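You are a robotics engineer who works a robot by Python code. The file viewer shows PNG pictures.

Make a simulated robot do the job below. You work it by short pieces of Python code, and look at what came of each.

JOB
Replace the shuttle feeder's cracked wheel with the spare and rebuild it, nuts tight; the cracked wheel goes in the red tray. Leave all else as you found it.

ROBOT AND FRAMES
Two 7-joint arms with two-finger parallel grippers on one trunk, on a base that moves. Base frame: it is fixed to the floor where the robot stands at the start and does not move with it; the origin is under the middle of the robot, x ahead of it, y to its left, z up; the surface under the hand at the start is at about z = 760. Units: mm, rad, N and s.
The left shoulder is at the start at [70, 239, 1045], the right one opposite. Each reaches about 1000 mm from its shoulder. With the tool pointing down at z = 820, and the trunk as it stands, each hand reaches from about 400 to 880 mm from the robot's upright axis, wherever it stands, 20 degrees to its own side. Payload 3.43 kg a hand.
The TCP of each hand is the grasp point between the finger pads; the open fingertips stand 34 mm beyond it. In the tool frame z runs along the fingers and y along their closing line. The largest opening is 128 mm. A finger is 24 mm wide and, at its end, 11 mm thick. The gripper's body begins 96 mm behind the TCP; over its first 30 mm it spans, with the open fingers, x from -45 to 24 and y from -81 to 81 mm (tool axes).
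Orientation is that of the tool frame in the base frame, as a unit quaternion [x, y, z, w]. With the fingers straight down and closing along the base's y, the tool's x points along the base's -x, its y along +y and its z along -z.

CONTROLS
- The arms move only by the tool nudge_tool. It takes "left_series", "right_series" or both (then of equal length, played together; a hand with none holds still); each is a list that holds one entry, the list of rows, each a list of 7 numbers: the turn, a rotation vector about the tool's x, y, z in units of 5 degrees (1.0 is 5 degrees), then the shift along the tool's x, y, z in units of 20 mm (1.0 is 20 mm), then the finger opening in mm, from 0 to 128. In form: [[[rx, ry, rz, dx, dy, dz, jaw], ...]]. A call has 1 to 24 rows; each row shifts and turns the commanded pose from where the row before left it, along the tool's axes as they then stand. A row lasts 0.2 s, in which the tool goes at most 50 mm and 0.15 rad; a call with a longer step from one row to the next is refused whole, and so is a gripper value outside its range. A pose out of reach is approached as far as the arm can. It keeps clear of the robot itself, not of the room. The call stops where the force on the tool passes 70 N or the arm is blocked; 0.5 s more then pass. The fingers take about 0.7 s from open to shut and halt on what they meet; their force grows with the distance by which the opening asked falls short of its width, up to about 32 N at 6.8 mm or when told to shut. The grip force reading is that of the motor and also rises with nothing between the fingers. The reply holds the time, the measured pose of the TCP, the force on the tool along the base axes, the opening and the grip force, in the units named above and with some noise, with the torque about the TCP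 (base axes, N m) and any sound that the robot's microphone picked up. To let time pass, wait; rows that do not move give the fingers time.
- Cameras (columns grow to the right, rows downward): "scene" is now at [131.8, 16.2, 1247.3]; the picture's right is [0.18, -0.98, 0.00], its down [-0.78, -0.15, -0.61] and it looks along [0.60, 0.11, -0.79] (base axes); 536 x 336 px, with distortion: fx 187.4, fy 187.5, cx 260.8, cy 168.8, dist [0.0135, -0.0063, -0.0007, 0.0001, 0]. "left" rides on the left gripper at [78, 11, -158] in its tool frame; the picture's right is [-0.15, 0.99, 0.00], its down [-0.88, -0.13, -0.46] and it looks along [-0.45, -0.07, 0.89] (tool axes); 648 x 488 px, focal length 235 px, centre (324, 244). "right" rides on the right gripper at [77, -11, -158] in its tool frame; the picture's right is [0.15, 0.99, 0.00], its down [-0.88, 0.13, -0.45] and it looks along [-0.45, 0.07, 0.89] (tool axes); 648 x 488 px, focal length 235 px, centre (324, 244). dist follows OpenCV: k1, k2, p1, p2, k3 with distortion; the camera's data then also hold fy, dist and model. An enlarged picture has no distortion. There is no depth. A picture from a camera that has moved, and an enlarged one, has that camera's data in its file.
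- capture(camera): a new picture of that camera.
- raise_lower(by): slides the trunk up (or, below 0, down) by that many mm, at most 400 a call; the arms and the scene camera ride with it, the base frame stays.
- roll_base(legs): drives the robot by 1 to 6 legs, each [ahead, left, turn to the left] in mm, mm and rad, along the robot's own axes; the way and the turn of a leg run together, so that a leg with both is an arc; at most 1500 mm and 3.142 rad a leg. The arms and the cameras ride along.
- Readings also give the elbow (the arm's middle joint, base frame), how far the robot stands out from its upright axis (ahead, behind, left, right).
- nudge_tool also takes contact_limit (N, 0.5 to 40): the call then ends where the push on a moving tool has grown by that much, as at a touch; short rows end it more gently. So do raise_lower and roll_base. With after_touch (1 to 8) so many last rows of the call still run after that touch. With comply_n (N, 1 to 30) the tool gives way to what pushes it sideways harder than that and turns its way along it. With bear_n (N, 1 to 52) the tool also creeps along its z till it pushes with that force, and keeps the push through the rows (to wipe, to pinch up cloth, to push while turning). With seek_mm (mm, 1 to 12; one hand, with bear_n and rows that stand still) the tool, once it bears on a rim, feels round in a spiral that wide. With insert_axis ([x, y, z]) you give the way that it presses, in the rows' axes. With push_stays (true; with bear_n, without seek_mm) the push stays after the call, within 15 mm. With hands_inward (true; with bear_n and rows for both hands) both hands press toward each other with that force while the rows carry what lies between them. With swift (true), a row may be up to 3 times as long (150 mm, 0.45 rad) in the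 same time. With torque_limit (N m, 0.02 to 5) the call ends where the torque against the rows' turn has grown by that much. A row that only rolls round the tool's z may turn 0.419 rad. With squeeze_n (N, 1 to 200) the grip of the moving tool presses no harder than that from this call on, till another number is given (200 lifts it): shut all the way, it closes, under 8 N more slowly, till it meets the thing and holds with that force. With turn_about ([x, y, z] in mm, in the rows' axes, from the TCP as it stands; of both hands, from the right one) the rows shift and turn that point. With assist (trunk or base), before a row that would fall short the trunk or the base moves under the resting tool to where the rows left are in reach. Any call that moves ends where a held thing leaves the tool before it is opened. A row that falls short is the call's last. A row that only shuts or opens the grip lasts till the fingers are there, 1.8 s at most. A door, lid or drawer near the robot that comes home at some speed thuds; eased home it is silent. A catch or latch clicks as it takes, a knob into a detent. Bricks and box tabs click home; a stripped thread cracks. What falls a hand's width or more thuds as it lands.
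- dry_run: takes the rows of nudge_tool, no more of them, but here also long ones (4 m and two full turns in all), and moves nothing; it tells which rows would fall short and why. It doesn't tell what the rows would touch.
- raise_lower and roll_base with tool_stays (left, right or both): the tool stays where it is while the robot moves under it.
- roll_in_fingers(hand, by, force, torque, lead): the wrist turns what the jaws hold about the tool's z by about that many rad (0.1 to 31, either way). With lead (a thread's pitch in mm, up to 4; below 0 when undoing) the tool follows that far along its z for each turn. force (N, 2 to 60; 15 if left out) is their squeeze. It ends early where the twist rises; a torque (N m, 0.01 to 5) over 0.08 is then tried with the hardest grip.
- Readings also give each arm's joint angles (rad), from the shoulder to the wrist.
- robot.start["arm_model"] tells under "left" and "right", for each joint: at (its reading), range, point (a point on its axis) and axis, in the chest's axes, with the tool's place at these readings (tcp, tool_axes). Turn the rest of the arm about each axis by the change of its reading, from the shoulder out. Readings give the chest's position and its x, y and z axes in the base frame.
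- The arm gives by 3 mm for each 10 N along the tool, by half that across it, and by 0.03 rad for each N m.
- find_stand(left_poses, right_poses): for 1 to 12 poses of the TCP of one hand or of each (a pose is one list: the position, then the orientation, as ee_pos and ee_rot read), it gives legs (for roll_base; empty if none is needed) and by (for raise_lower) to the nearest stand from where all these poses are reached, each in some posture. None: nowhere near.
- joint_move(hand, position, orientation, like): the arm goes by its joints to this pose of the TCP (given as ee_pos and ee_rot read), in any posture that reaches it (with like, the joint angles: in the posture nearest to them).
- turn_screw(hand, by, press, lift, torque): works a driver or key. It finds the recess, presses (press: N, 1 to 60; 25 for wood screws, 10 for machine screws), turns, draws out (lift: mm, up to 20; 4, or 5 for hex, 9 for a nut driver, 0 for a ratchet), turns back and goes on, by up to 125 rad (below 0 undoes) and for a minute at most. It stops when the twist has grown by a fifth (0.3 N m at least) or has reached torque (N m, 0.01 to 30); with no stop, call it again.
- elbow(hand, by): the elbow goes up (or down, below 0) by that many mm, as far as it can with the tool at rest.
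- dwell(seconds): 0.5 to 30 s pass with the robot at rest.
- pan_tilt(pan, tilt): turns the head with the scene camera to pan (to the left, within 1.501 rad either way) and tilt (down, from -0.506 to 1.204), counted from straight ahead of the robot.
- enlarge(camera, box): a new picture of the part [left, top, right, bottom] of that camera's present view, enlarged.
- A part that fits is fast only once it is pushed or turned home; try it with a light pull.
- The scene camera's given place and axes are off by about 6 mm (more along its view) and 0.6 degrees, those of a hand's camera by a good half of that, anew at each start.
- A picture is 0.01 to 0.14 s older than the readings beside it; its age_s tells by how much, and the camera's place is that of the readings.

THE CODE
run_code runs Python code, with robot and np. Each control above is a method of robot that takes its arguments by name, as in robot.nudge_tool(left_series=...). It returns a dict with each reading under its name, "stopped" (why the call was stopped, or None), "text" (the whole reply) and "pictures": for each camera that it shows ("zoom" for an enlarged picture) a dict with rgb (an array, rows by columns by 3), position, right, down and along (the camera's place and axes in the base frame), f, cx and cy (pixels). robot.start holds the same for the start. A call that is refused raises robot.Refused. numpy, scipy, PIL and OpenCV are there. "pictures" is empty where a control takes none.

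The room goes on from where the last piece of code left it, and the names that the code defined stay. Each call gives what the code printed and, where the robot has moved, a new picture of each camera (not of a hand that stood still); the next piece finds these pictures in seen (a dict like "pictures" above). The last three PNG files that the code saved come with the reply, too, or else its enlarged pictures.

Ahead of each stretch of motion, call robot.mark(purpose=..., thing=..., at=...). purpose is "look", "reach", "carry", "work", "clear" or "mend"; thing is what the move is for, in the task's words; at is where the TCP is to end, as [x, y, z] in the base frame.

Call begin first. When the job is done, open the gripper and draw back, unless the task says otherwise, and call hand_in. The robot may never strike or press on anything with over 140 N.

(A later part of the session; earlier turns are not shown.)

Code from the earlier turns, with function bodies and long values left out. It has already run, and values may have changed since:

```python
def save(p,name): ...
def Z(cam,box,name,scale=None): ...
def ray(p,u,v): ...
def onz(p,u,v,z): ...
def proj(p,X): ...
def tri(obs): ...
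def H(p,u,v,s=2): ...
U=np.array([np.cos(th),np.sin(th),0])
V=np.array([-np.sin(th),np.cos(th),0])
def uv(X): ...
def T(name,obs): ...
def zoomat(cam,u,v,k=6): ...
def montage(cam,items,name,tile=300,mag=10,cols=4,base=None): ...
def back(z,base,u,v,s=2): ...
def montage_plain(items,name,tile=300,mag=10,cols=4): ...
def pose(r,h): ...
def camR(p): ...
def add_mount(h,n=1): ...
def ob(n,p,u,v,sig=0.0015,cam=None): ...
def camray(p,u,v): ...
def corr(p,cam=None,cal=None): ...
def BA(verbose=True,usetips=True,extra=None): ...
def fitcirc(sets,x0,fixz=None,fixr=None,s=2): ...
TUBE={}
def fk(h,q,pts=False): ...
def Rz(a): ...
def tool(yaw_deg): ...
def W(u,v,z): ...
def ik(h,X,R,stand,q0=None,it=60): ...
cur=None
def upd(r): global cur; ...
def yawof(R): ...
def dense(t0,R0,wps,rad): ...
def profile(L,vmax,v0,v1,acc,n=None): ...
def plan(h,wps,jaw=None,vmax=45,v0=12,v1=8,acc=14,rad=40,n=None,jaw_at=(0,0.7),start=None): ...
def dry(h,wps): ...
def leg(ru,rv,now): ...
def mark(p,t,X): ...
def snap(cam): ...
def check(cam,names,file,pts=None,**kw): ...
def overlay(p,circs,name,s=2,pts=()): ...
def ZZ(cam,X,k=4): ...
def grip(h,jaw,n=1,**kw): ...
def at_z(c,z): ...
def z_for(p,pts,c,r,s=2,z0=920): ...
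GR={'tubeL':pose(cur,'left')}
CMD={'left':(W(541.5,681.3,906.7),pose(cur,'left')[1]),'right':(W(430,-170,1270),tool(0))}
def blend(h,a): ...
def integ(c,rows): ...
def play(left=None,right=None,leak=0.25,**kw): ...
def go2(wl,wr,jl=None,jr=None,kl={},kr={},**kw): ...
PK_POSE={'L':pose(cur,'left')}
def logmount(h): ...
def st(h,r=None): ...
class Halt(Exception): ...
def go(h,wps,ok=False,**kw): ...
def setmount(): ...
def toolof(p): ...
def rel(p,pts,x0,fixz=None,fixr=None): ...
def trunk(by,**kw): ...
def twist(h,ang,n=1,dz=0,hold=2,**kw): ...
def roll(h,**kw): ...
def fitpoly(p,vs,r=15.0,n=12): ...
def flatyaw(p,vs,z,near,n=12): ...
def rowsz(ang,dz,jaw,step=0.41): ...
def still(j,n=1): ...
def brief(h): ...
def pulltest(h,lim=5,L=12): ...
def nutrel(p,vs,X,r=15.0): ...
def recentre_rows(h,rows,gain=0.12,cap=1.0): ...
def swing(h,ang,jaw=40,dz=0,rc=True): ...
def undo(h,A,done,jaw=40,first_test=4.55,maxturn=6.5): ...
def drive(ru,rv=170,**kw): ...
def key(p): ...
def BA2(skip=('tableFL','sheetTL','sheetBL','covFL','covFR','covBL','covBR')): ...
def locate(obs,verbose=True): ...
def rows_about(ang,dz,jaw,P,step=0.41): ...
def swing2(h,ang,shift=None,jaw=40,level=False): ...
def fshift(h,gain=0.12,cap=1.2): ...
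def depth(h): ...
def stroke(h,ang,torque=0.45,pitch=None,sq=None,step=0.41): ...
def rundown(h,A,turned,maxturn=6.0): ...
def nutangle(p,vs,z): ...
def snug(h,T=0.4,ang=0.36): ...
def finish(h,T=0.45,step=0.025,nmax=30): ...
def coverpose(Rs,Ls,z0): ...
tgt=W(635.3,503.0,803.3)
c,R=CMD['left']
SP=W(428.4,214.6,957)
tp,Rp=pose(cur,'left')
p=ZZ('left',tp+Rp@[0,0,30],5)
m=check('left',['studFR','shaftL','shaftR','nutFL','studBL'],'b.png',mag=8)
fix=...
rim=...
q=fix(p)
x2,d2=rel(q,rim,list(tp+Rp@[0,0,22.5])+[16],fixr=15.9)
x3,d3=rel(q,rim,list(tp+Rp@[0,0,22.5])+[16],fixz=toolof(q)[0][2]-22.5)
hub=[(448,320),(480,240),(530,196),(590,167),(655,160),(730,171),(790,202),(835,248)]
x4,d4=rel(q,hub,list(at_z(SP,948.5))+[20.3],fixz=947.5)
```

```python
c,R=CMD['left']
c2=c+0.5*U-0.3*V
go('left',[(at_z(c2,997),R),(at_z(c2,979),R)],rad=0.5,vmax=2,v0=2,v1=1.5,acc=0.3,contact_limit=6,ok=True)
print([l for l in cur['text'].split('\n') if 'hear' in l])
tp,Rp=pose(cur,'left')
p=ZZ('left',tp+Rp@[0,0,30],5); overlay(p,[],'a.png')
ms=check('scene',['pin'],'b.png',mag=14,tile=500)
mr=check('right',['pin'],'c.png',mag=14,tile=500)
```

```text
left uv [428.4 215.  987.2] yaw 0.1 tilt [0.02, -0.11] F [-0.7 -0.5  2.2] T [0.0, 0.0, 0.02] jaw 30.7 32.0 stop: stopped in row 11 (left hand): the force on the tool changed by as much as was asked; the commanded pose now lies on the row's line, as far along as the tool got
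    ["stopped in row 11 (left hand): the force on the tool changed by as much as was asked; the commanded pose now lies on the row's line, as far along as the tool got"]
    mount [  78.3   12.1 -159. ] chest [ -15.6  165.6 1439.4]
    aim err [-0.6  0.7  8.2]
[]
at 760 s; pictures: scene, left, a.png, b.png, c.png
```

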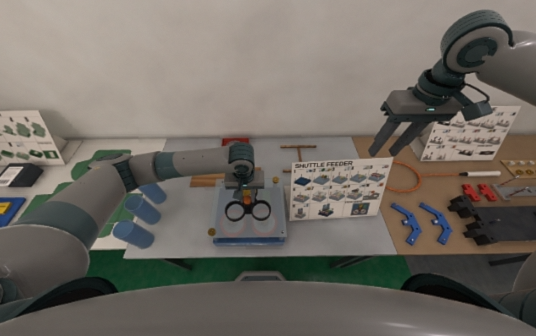

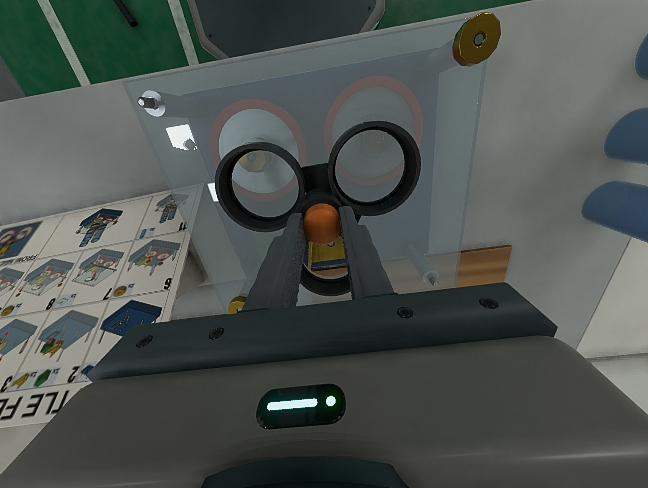

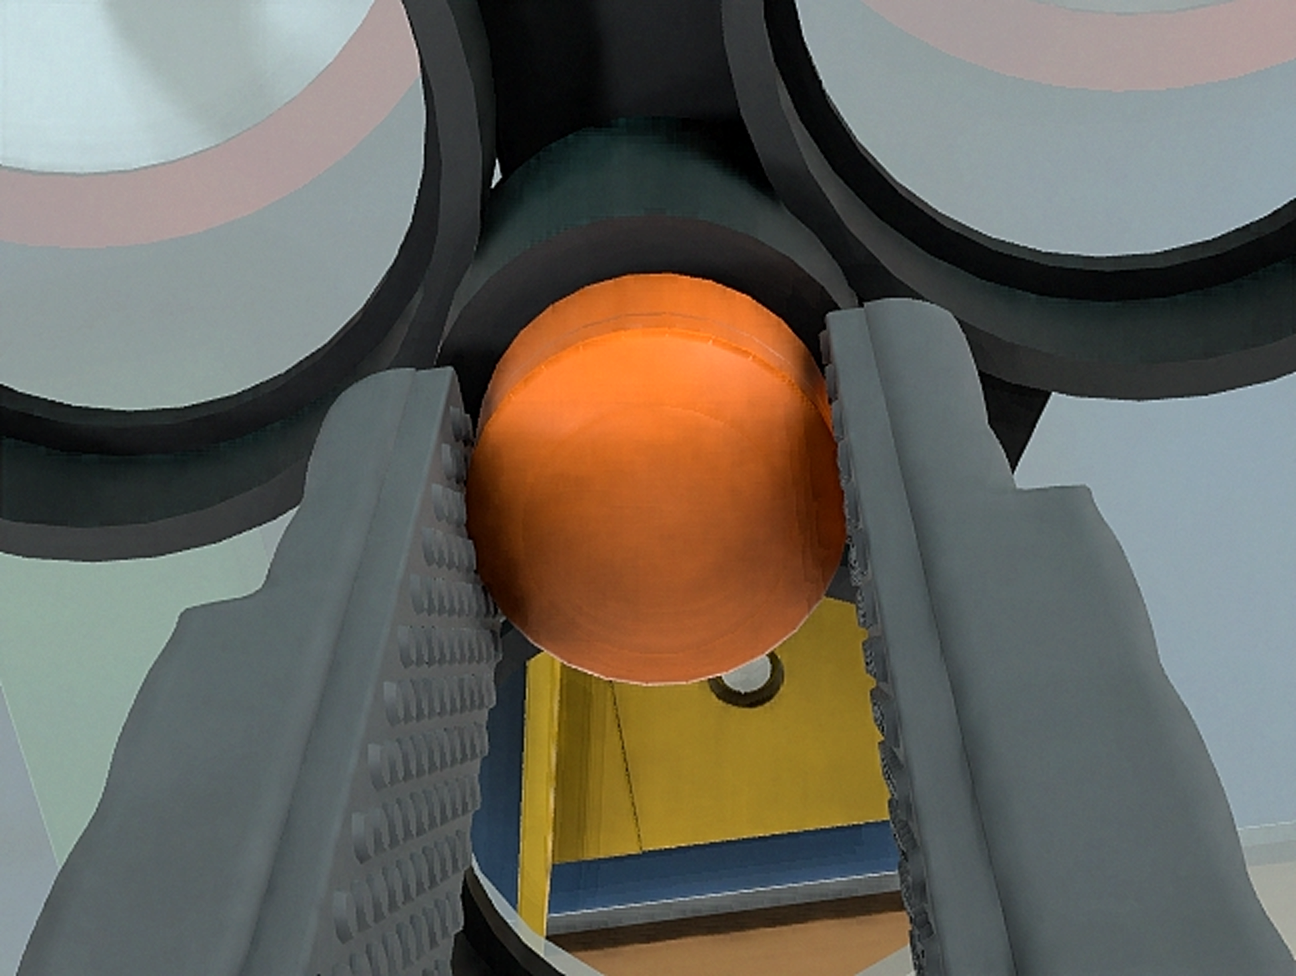

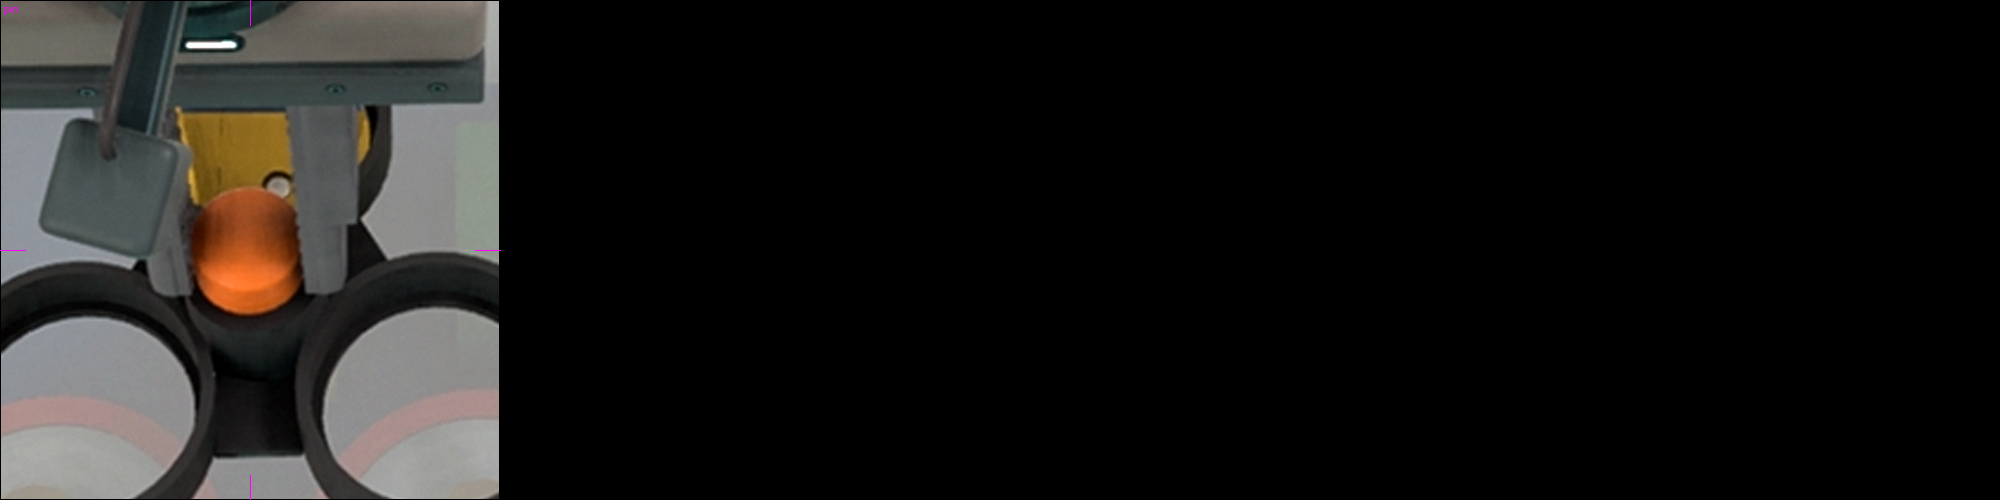

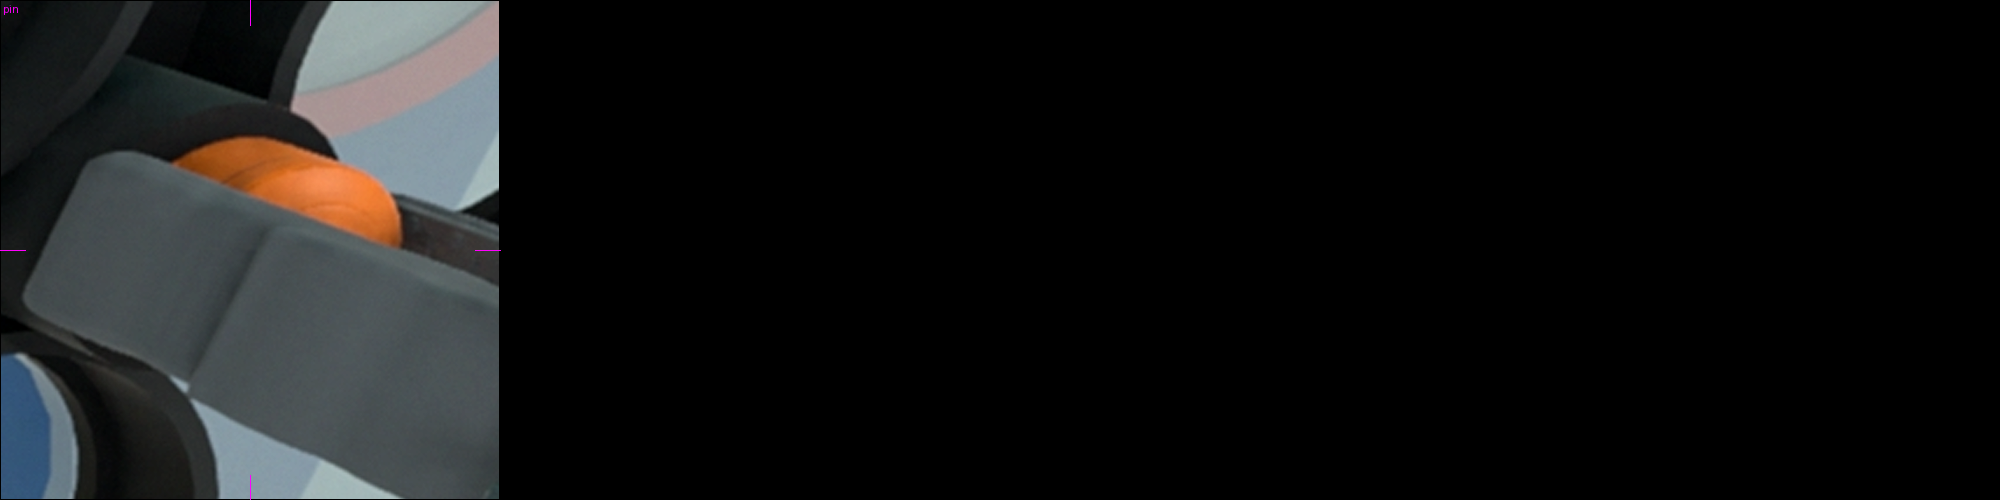

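```python
mark('work','cap',at_z(SP,983))
r=play(left=[[0,0,0,0,0,1.2/20,0]]*12,leak=0,contact_limit=25); brief('left')
print([l for l in r['text'].split('\n') if 'hear' in l or 'sound' in l])
tp,Rp=pose(cur,'left')
p=ZZ('left',tp+Rp@[0,0,30],5); overlay(p,[],'a.png')
mr=check('right',['pin'],'c.png',mag=14,tile=500,cols=1)
```

```text
t763 [428.  215.6 986.3] yaw 0 tilt [0.0, -0.1] meanF [-2.8  0.4  1.8] Tz 0.0 jaw 30.7 elb 1202 j7 1.532 stopped in row 12 (left hand): the force on the tool changed by as much as was asked; the commanded pose now lies on the row's line, as far along as the tool got ['heard: snap']
['heard: snap']
at 763 s; pictures: scene, a.png, c.png
```

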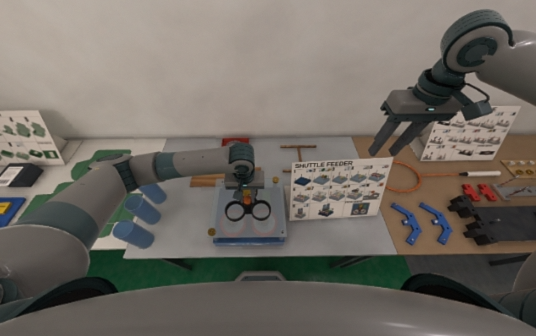

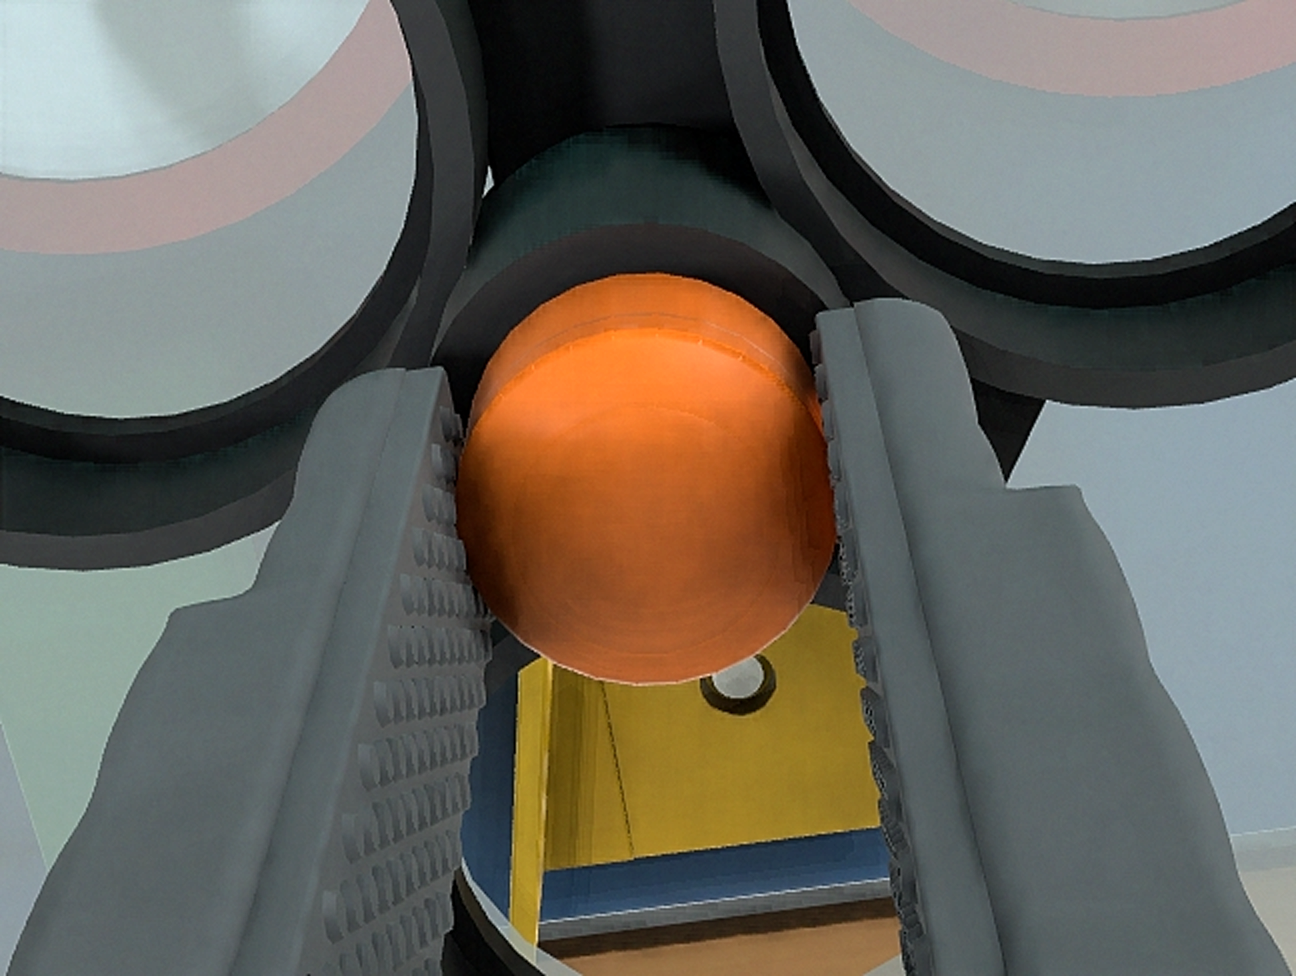

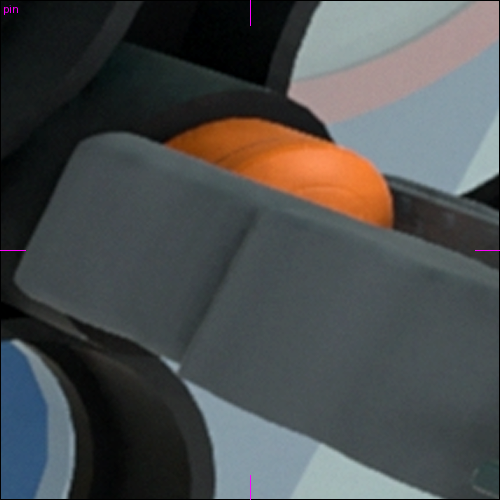

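```python
z0=pose(cur,'left')[0][2]
r=play(left=[[0,0,0,0,0,-0.8/20,0]]*8,leak=0,contact_limit=5); brief('left')
print('rose',pose(cur,'left')[0][2]-z0,[l for l in r['text'].split('\n') if 'hear' in l or 'sound' in l])
tp,Rp=pose(cur,'left')
p=ZZ('left',tp+Rp@[0,0,30],5); overlay(p,[],'a.png')
```

```text
t764 [427.9 215.6 986.3] yaw 0 tilt [0.1, -0.1] meanF [-0.5 -0.9  0.9] Tz 0.0 jaw 30.7 elb 1202 j7 1.532 stopped in row 5 (left hand): the force on the tool changed by as much as was asked; the commanded pose now lies on the row's line, as far along as the tool got []
rose 0.0 []
at 765 s; pictures: scene, a.png
```

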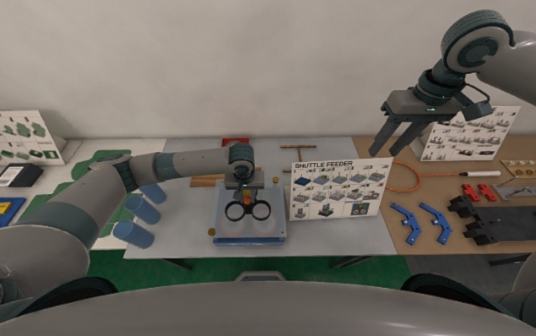

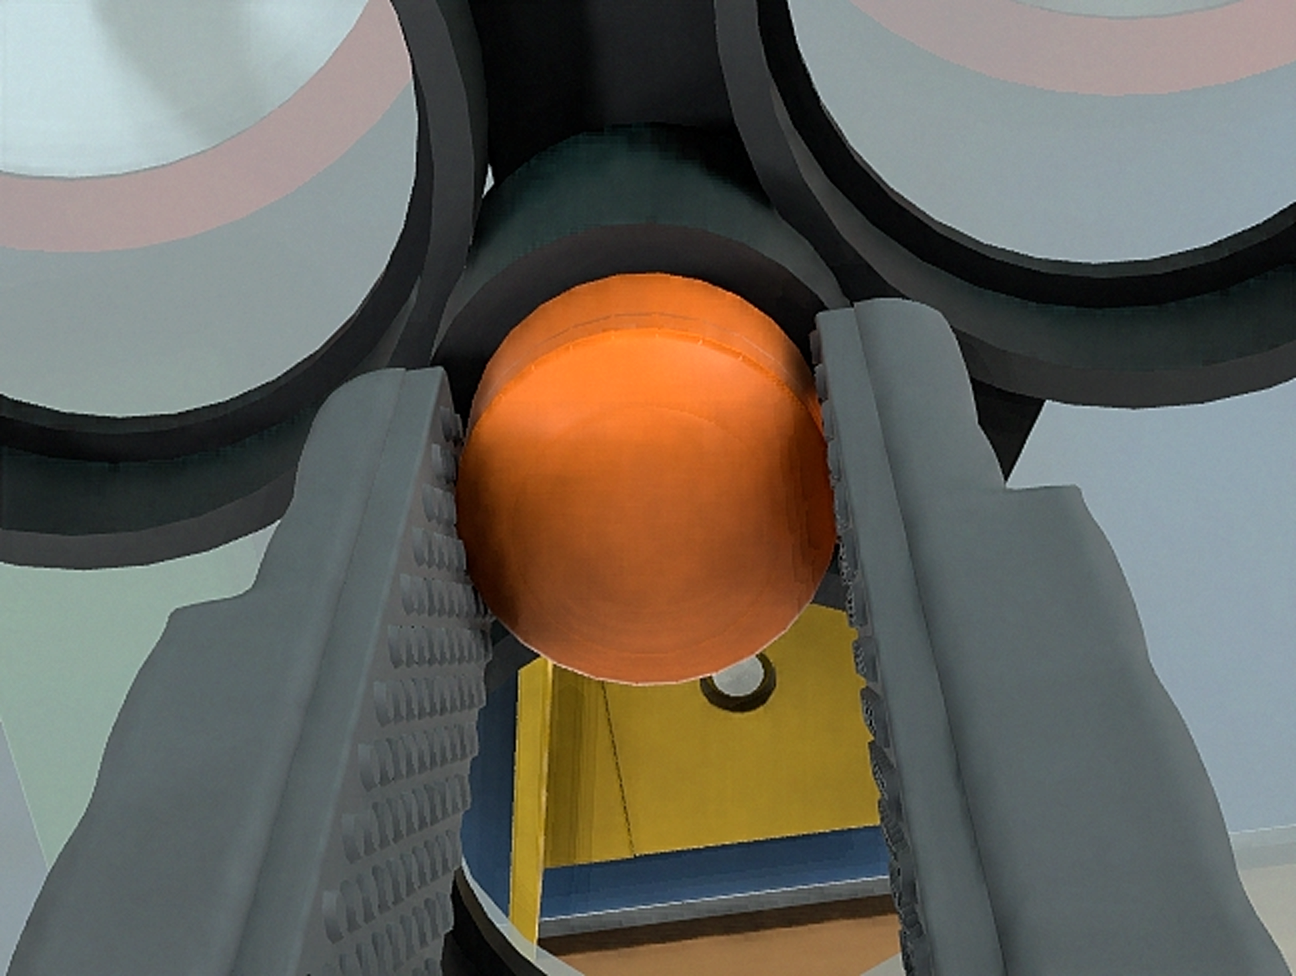

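```python
p=ZZ('left',W(420,214,932),2.4); overlay(p,[list(at_z(TUBE[k],932))+[r_] for k in TUBE for r_ in (37,41)],'a.png')
m=check('left',['studFR','shaftL','shaftR','nutFL','studBL'],'b.png',mag=8)
print({k:uv(v[:3]) for k,v in TUBE.items()})
```

```text
{'L': array([ 398.4,  265.6, 1081.4]), 'R': array([ 397.8,  162.2, 1082.3]), 'B': array([ 488.4,  213.6, 1081.5])}
at 765 s; pictures: a.png, b.png
```

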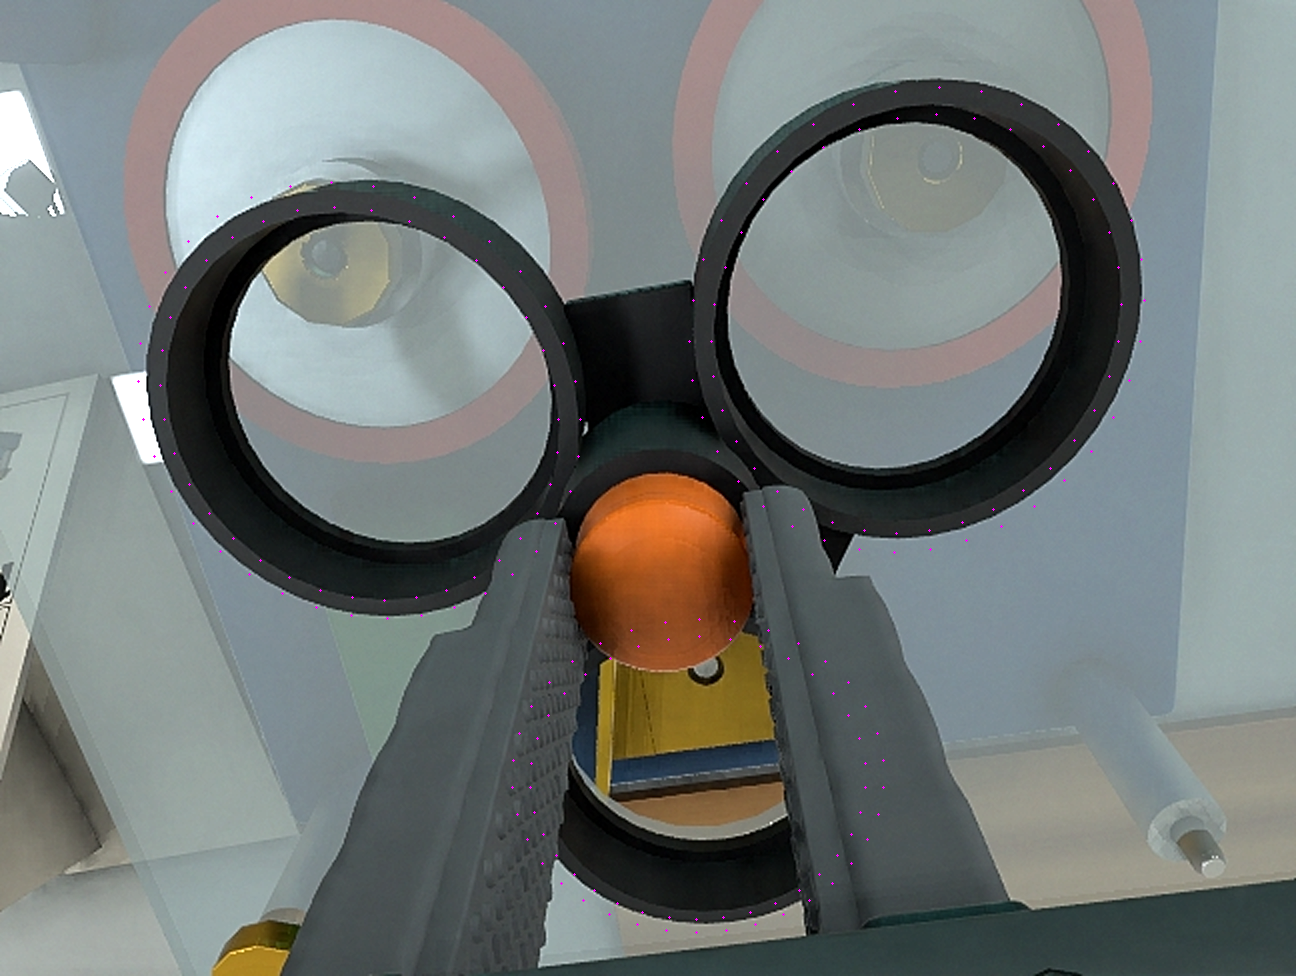

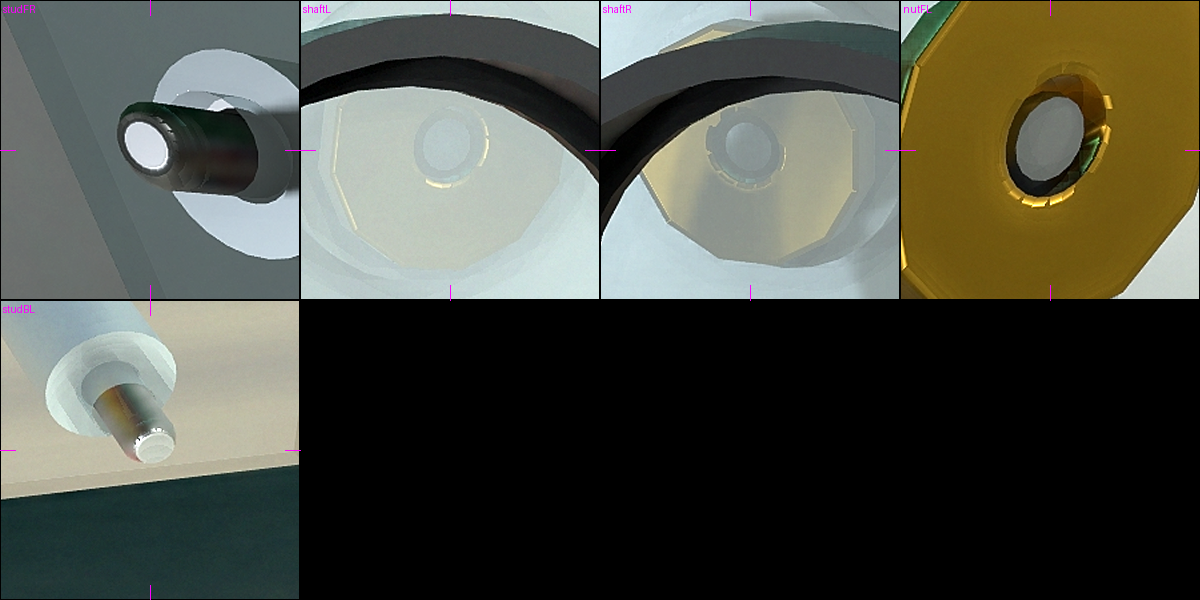

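```python
fix=locate([('studFR',m['studFR'],146,145),('shaftL',m['shaftL'],446,143),('shaftR',m['shaftR'],749,145),('nutFL',m['nutFL'],1050,138),('studBL',m['studBL'],154,448)])
q=fix(p)
Lo=[(937,79),(1030,100),(1100,157),(1137,240),(1141,290),(1128,365),(1075,460),(1000,516),(900,538),(850,533),(694,320)]
Ro=[(260,204),(195,252),(158,315),(147,385),(165,470),(215,545),(290,596),(390,616),(460,607)]
Bo=[(560,860),(610,901),(660,918),(705,922),(760,916),(800,903)]
Ll=[(910,122),(990,146),(1045,203),(1062,275),(1040,365),(970,441),(875,469),(790,440),(740,375),(728,305),(750,220),(820,147)]
xL,_=rel(q,Lo,list(at_z(TUBE['L'],932))+[41],fixz=932)
xR,_=rel(q,Ro,list(at_z(TUBE['R'],932))+[41],fixz=932)
xB,_=rel(q,Bo,list(at_z(TUBE['B'],932))+[41],fixz=932)
xLl,_=rel(q,Ll,list(at_z(TUBE['L'],911))+[33],fixz=911)
overlay(q,[list(xL),list(xR),list(xB),list(xLl),list(xL[:3])+[37],list(xR[:3])+[37]],'a.png')
```

```text
locate shift [ 0.9  0.2 -0.1] rot [-0.01, 0.05, -0.07] res [0.05, 0.41, 0.19, 0.04, 0.31]
fit [397.3 266.  932. ] r 40.2 res 0.42 tool at [428.2 215.2 986.2] in tool [30.9 50.9 54.1]
fit [399.4 162.7 932. ] r 40.2 res 0.53 tool at [428.2 215.2 986.2] in tool [ 28.8 -52.4  54.2]
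fit [486.4 216.6 932. ] r 41.0 res 0.34 tool at [428.2 215.2 986.2] in tool [-58.2   1.5  54.2]
fit [396.6 265.6 911. ] r 32.8 res 0.23 tool at [428.2 215.2 986.2] in tool [31.6 50.5 75.1]
at 765 s; pictures: a.png
```

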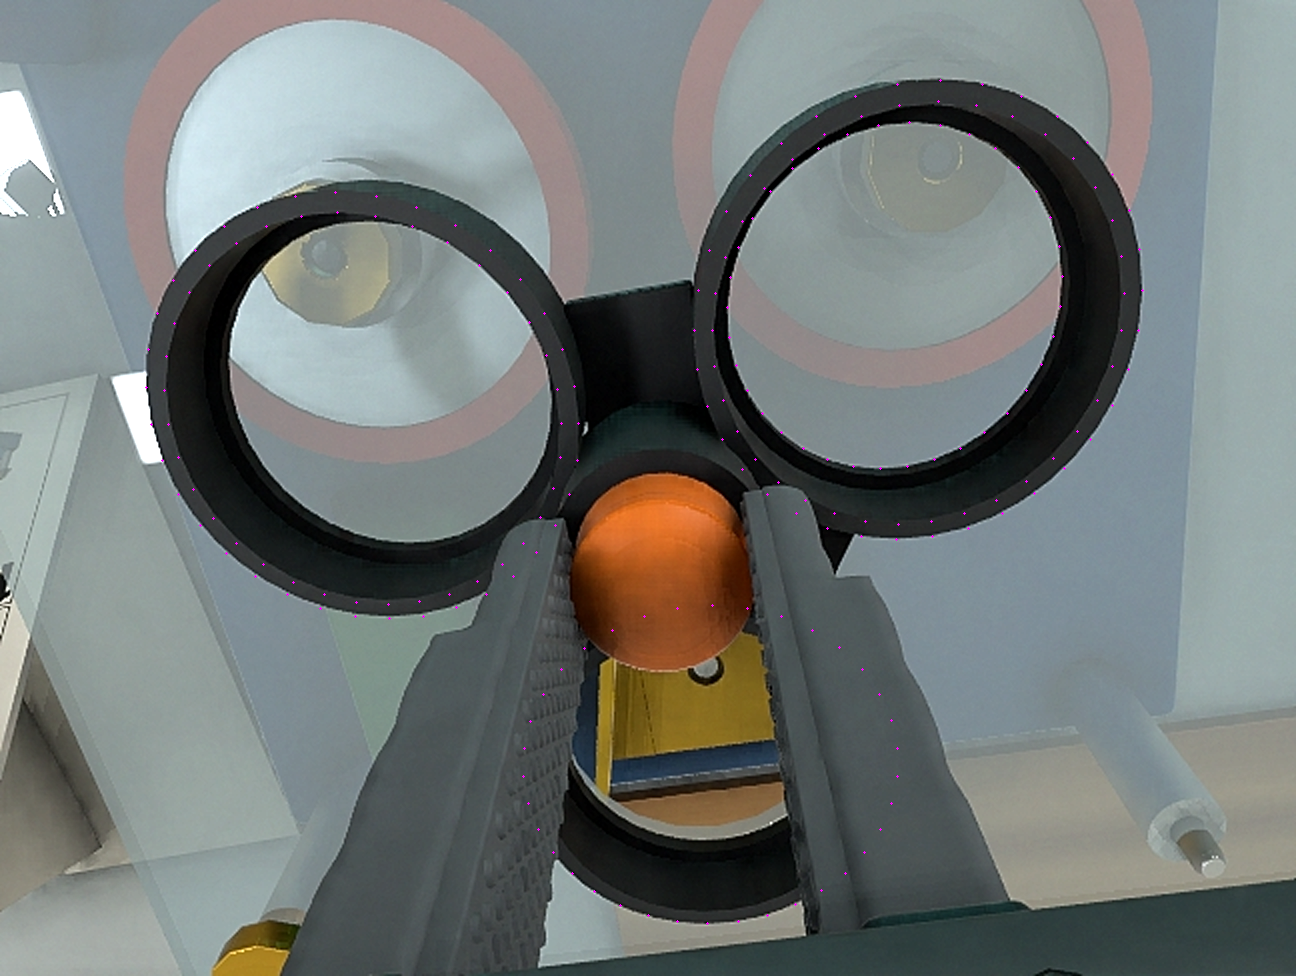

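```python
RING={'L':W(397.3,266.0,932),'R':W(399.3,162.8,932),'B':W(487.4,215.9,932)}
c,R=CMD['left']
XT=PK_POSE['R'][0]
dry('left',[(at_z(c,1030),tool(0)),(at_z(XT,1030),tool(0)),(at_z(XT,901),tool(0)),(at_z(XT,1135),tool(0)),(at_z(RING['R'],1135),tool(0)),(at_z(RING['R'],1056),tool(0)),(at_z(RING['R'],1150),tool(0)),(at_z(PK_POSE['B'][0],1150),tool(0)),(at_z(PK_POSE['B'][0],907),tool(0))])
dry('left',[(at_z(c,1140),tool(0)),(at_z(PK_POSE['B'][0],1140),tool(0)),(at_z(RING['B'],1140),tool(0)),(at_z(RING['B'],1062),tool(0)),(at_z(RING['B'],1150),tool(0)),(at_z(PK_POSE['L'][0],1150),tool(0)),(at_z(PK_POSE['L'][0],906),tool(0)),(at_z(PK_POSE['L'][0],1140),tool(0)),(at_z(RING['L'],1140),tool(-40)),(at_z(RING['L'],1060),tool(-40))])
print({k:yawof(PK_POSE[k][1]) for k in 'LBR'},{k:yawof(GR['tube'+k][1]) for k in 'LBR'})
```

```text
left dry: every row is in reach
left dry: every row is in reach
{'L': np.float64(0.16824629358094967), 'B': np.float64(0.1682252208687487), 'R': np.float64(0.1681396466755416)} {'L': np.float64(-40.37289226917858), 'B': np.float64(0.16824629358094967), 'R': np.float64(0.05550933450086859)}
at 765 s; pictures: scene
```

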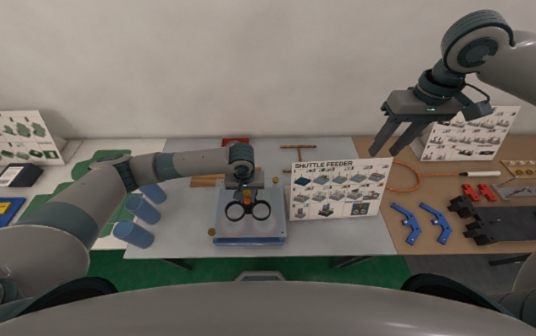

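```python
c,R=CMD['left']
mark('clear','cap',at_z(c,1020))
play(left=still(46),leak=0); brief('left')
t_,R_=pose(cur,'left'); print('cmd yaw',yawof(CMD['left'][1]),'meas',yawof(R_), uv(CMD['left'][0]-t_))
XT=PK_POSE['R'][0]
mark('reach','tube',at_z(XT,903))
go('left',[(at_z(c,1040),tool(0)),(at_z(XT,1030),tool(0)),(at_z(XT,975),tool(0))],rad=35,jaw=96,jaw_at=(0.25,0.8))
p=ZZ('left',at_z(XT,929),3.5); overlay(p,[list(at_z(XT,929))+[36]],'a.png')
ms=check('scene',['pin'],'b.png',mag=14,tile=500,cols=1)
mr=check('right',['pin'],'c.png',mag=14,tile=500,cols=1)
```

```text
t765 [428.  215.6 986.2] yaw 0 tilt [0.0, -0.1] meanF [-0.2 -0.   0.6] Tz 0.02 jaw 45.7 elb 1206 j7 1.531  []
cmd yaw 0.013921365454308443 meas 0.055680042837593646 [ 1.1 -1.2  0.1]
left uv [331.6 679.4 978.7] yaw 0.1 tilt [0.11, 0.02] F [-0.2 -0.1  0.1] T [0.0, 0.02, 0.02] jaw 95.6 0.0 stop: None
    mount [  78.9   12.2 -157.9] chest [ -17.4  168.7 1436.9]
    aim err [-0.2 -0.4  3.7]
at 770 s; pictures: scene, left, a.png, b.png, c.png
```

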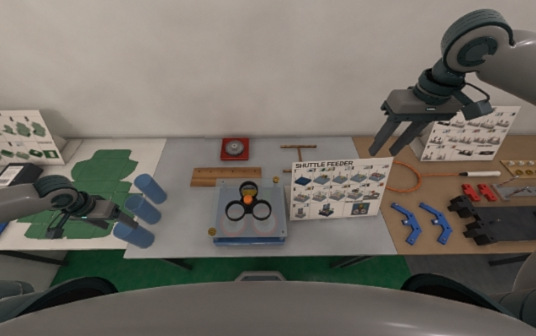

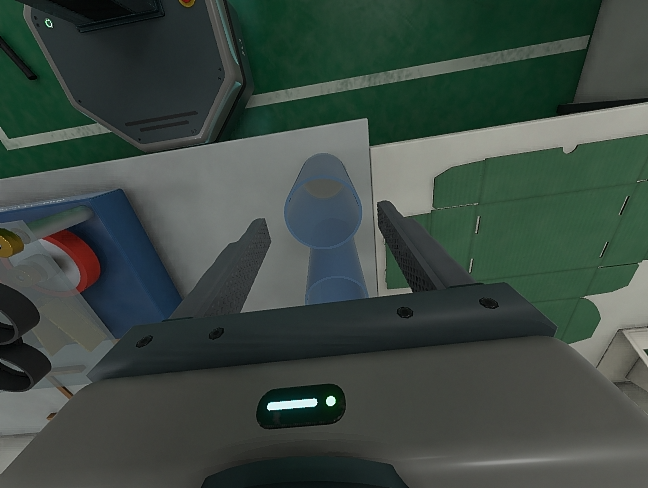

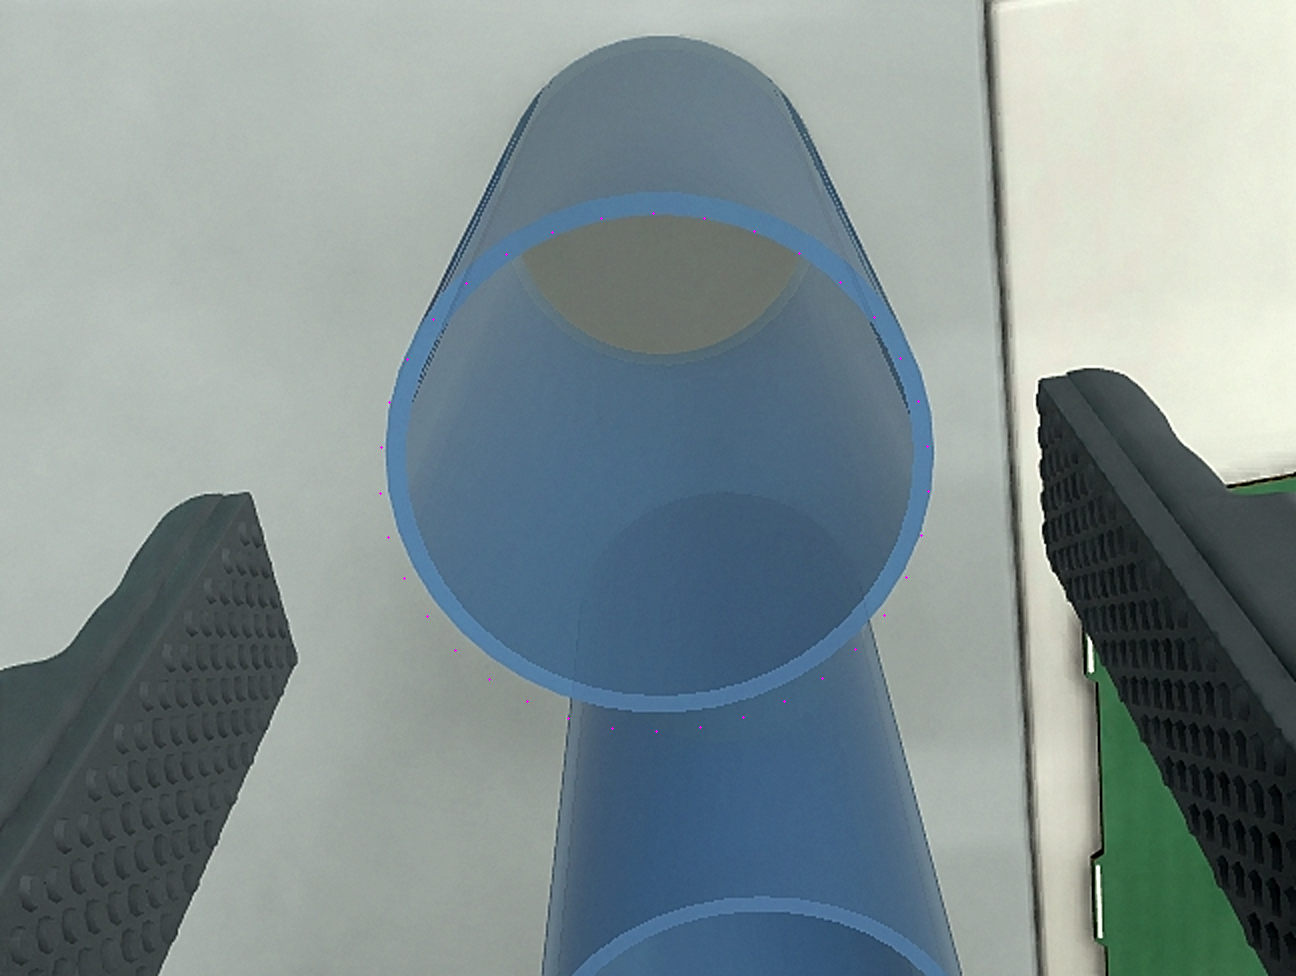

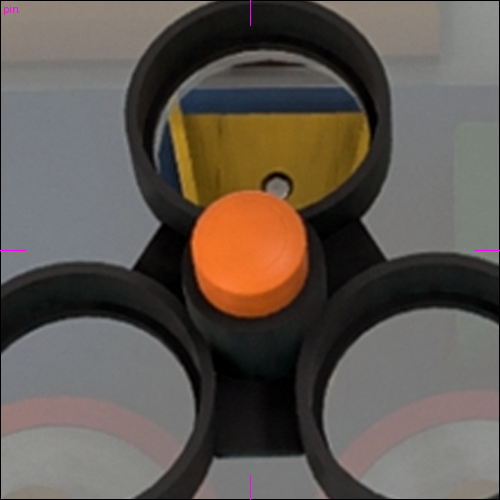

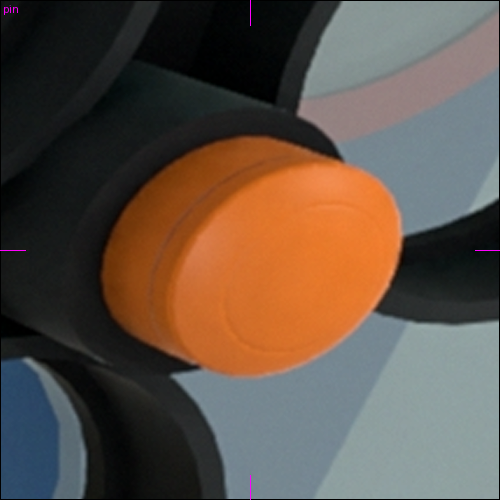

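```python
rim=[(386,455),(415,335),(500,235),(660,191),(820,236),(905,335),(934,452),(905,572),(820,668),(662,712),(500,667),(415,573)]
x,d=rel(p,rim,list(at_z(XT,929))+[36],fixr=36)
x,d=rel(p,rim,list(at_z(XT,929))+[36],fixz=929)
bot=[(545,86),(590,51),(662,36),(735,52),(778,90),(540,305),(590,348),(662,366),(735,348),(785,305)]
xb,db=rel(p,bot,list(at_z(XT,759))+[36],fixz=759)
print(uv(d),uv(CMD['left'][0]))
```

```text
fit [329.3 680.9 928.8] r 36.0 res 0.35 tool at [330.9 679.7 977.1] in tool [ 1.7  1.3 48.3]
fit [329.2 680.9 929. ] r 36.0 res 0.35 tool at [330.9 679.7 977.1] in tool [ 1.8  1.3 48. ]
fit [329.8 680.6 759. ] r 35.9 res 0.51 tool at [330.9 679.7 977.1] in tool [  1.6   1.1 218. ]
[ -1.7   1.2 -48.1] [331.8 679.7 975.9]
at 770 s; pictures: none, as the robot has not moved
```

```python
tgt=W(329.9,680.8,902)
go('left',[(tgt+[0,0,35],tool(0)),(tgt,tool(0))],rad=3,vmax=25,v0=12,v1=6)
grip('left',0,squeeze_n=26)
zg=pose(cur,'left')[0][2]; print('grip z',zg, cur['left_ft_force'])
c,R=CMD['left']
HT=zg-759
mark('carry','tube',at_z(RING['R'],912+HT))
go('left',[(at_z(c,1150),tool(0)),(at_z(RING['R'],1150),tool(0)),(at_z(RING['R'],942+HT),tool(0))],rad=35,v0=8,v1=6,vmax=42)
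tp,Rp=pose(cur,'left')
p=ZZ('left',at_z(RING['R'],975),3.2); overlay(p,[list(RING['R'])+[40.3],list(tp+Rp@[0,0,HT])+[36],list(tp+Rp@[0,0,HT-170])+[36]],'a.png')
p5=ZZ('left',at_z(RING['R'],937),6); overlay(p5,[],'c.png')
m=check('left',['studFR','shaftL','shaftR','nutFL','studBL'],'b.png',mag=8)
```

```text
left uv [330.6 680.  901.1] yaw 0.1 tilt [0.11, 0.02] F [-0.4  0.6 -0.7] T [0.0, 0.0, 0.02] jaw 95.6 0.1 stop: None
    mount [  78.2   13.  -159.2] chest [ -16.6  169.7 1437. ]
    aim err [ 0.7 -0.8 -0.9]
left uv [330.6 680.4 900.2] yaw 0.1 tilt [-0.2, -0.16] F [ 0.4 -0.2  0.8] T [0.0, -0.06, -0.03] jaw 72.1 24.1 stop: None
    mount [  78.1   12.9 -159.9] chest [ -16.7  169.4 1437. ]
grip z 900.2 [0.3, -0.3, 0.8]
left uv [ 399.3  162.1 1083. ] yaw 0.1 tilt [-0.11, -0.02] F [-0.9 -1.1 -1.3] T [0.03, 0.03, 0.0] jaw 72.1 24.8 stop: None
    mount [  80.7   13.1 -159.1] chest [ -15.5  167.  1439. ]
    aim err [-0.  -0.7 -0.2]
at 778 s; pictures: scene, left, a.png, c.png, b.png
```

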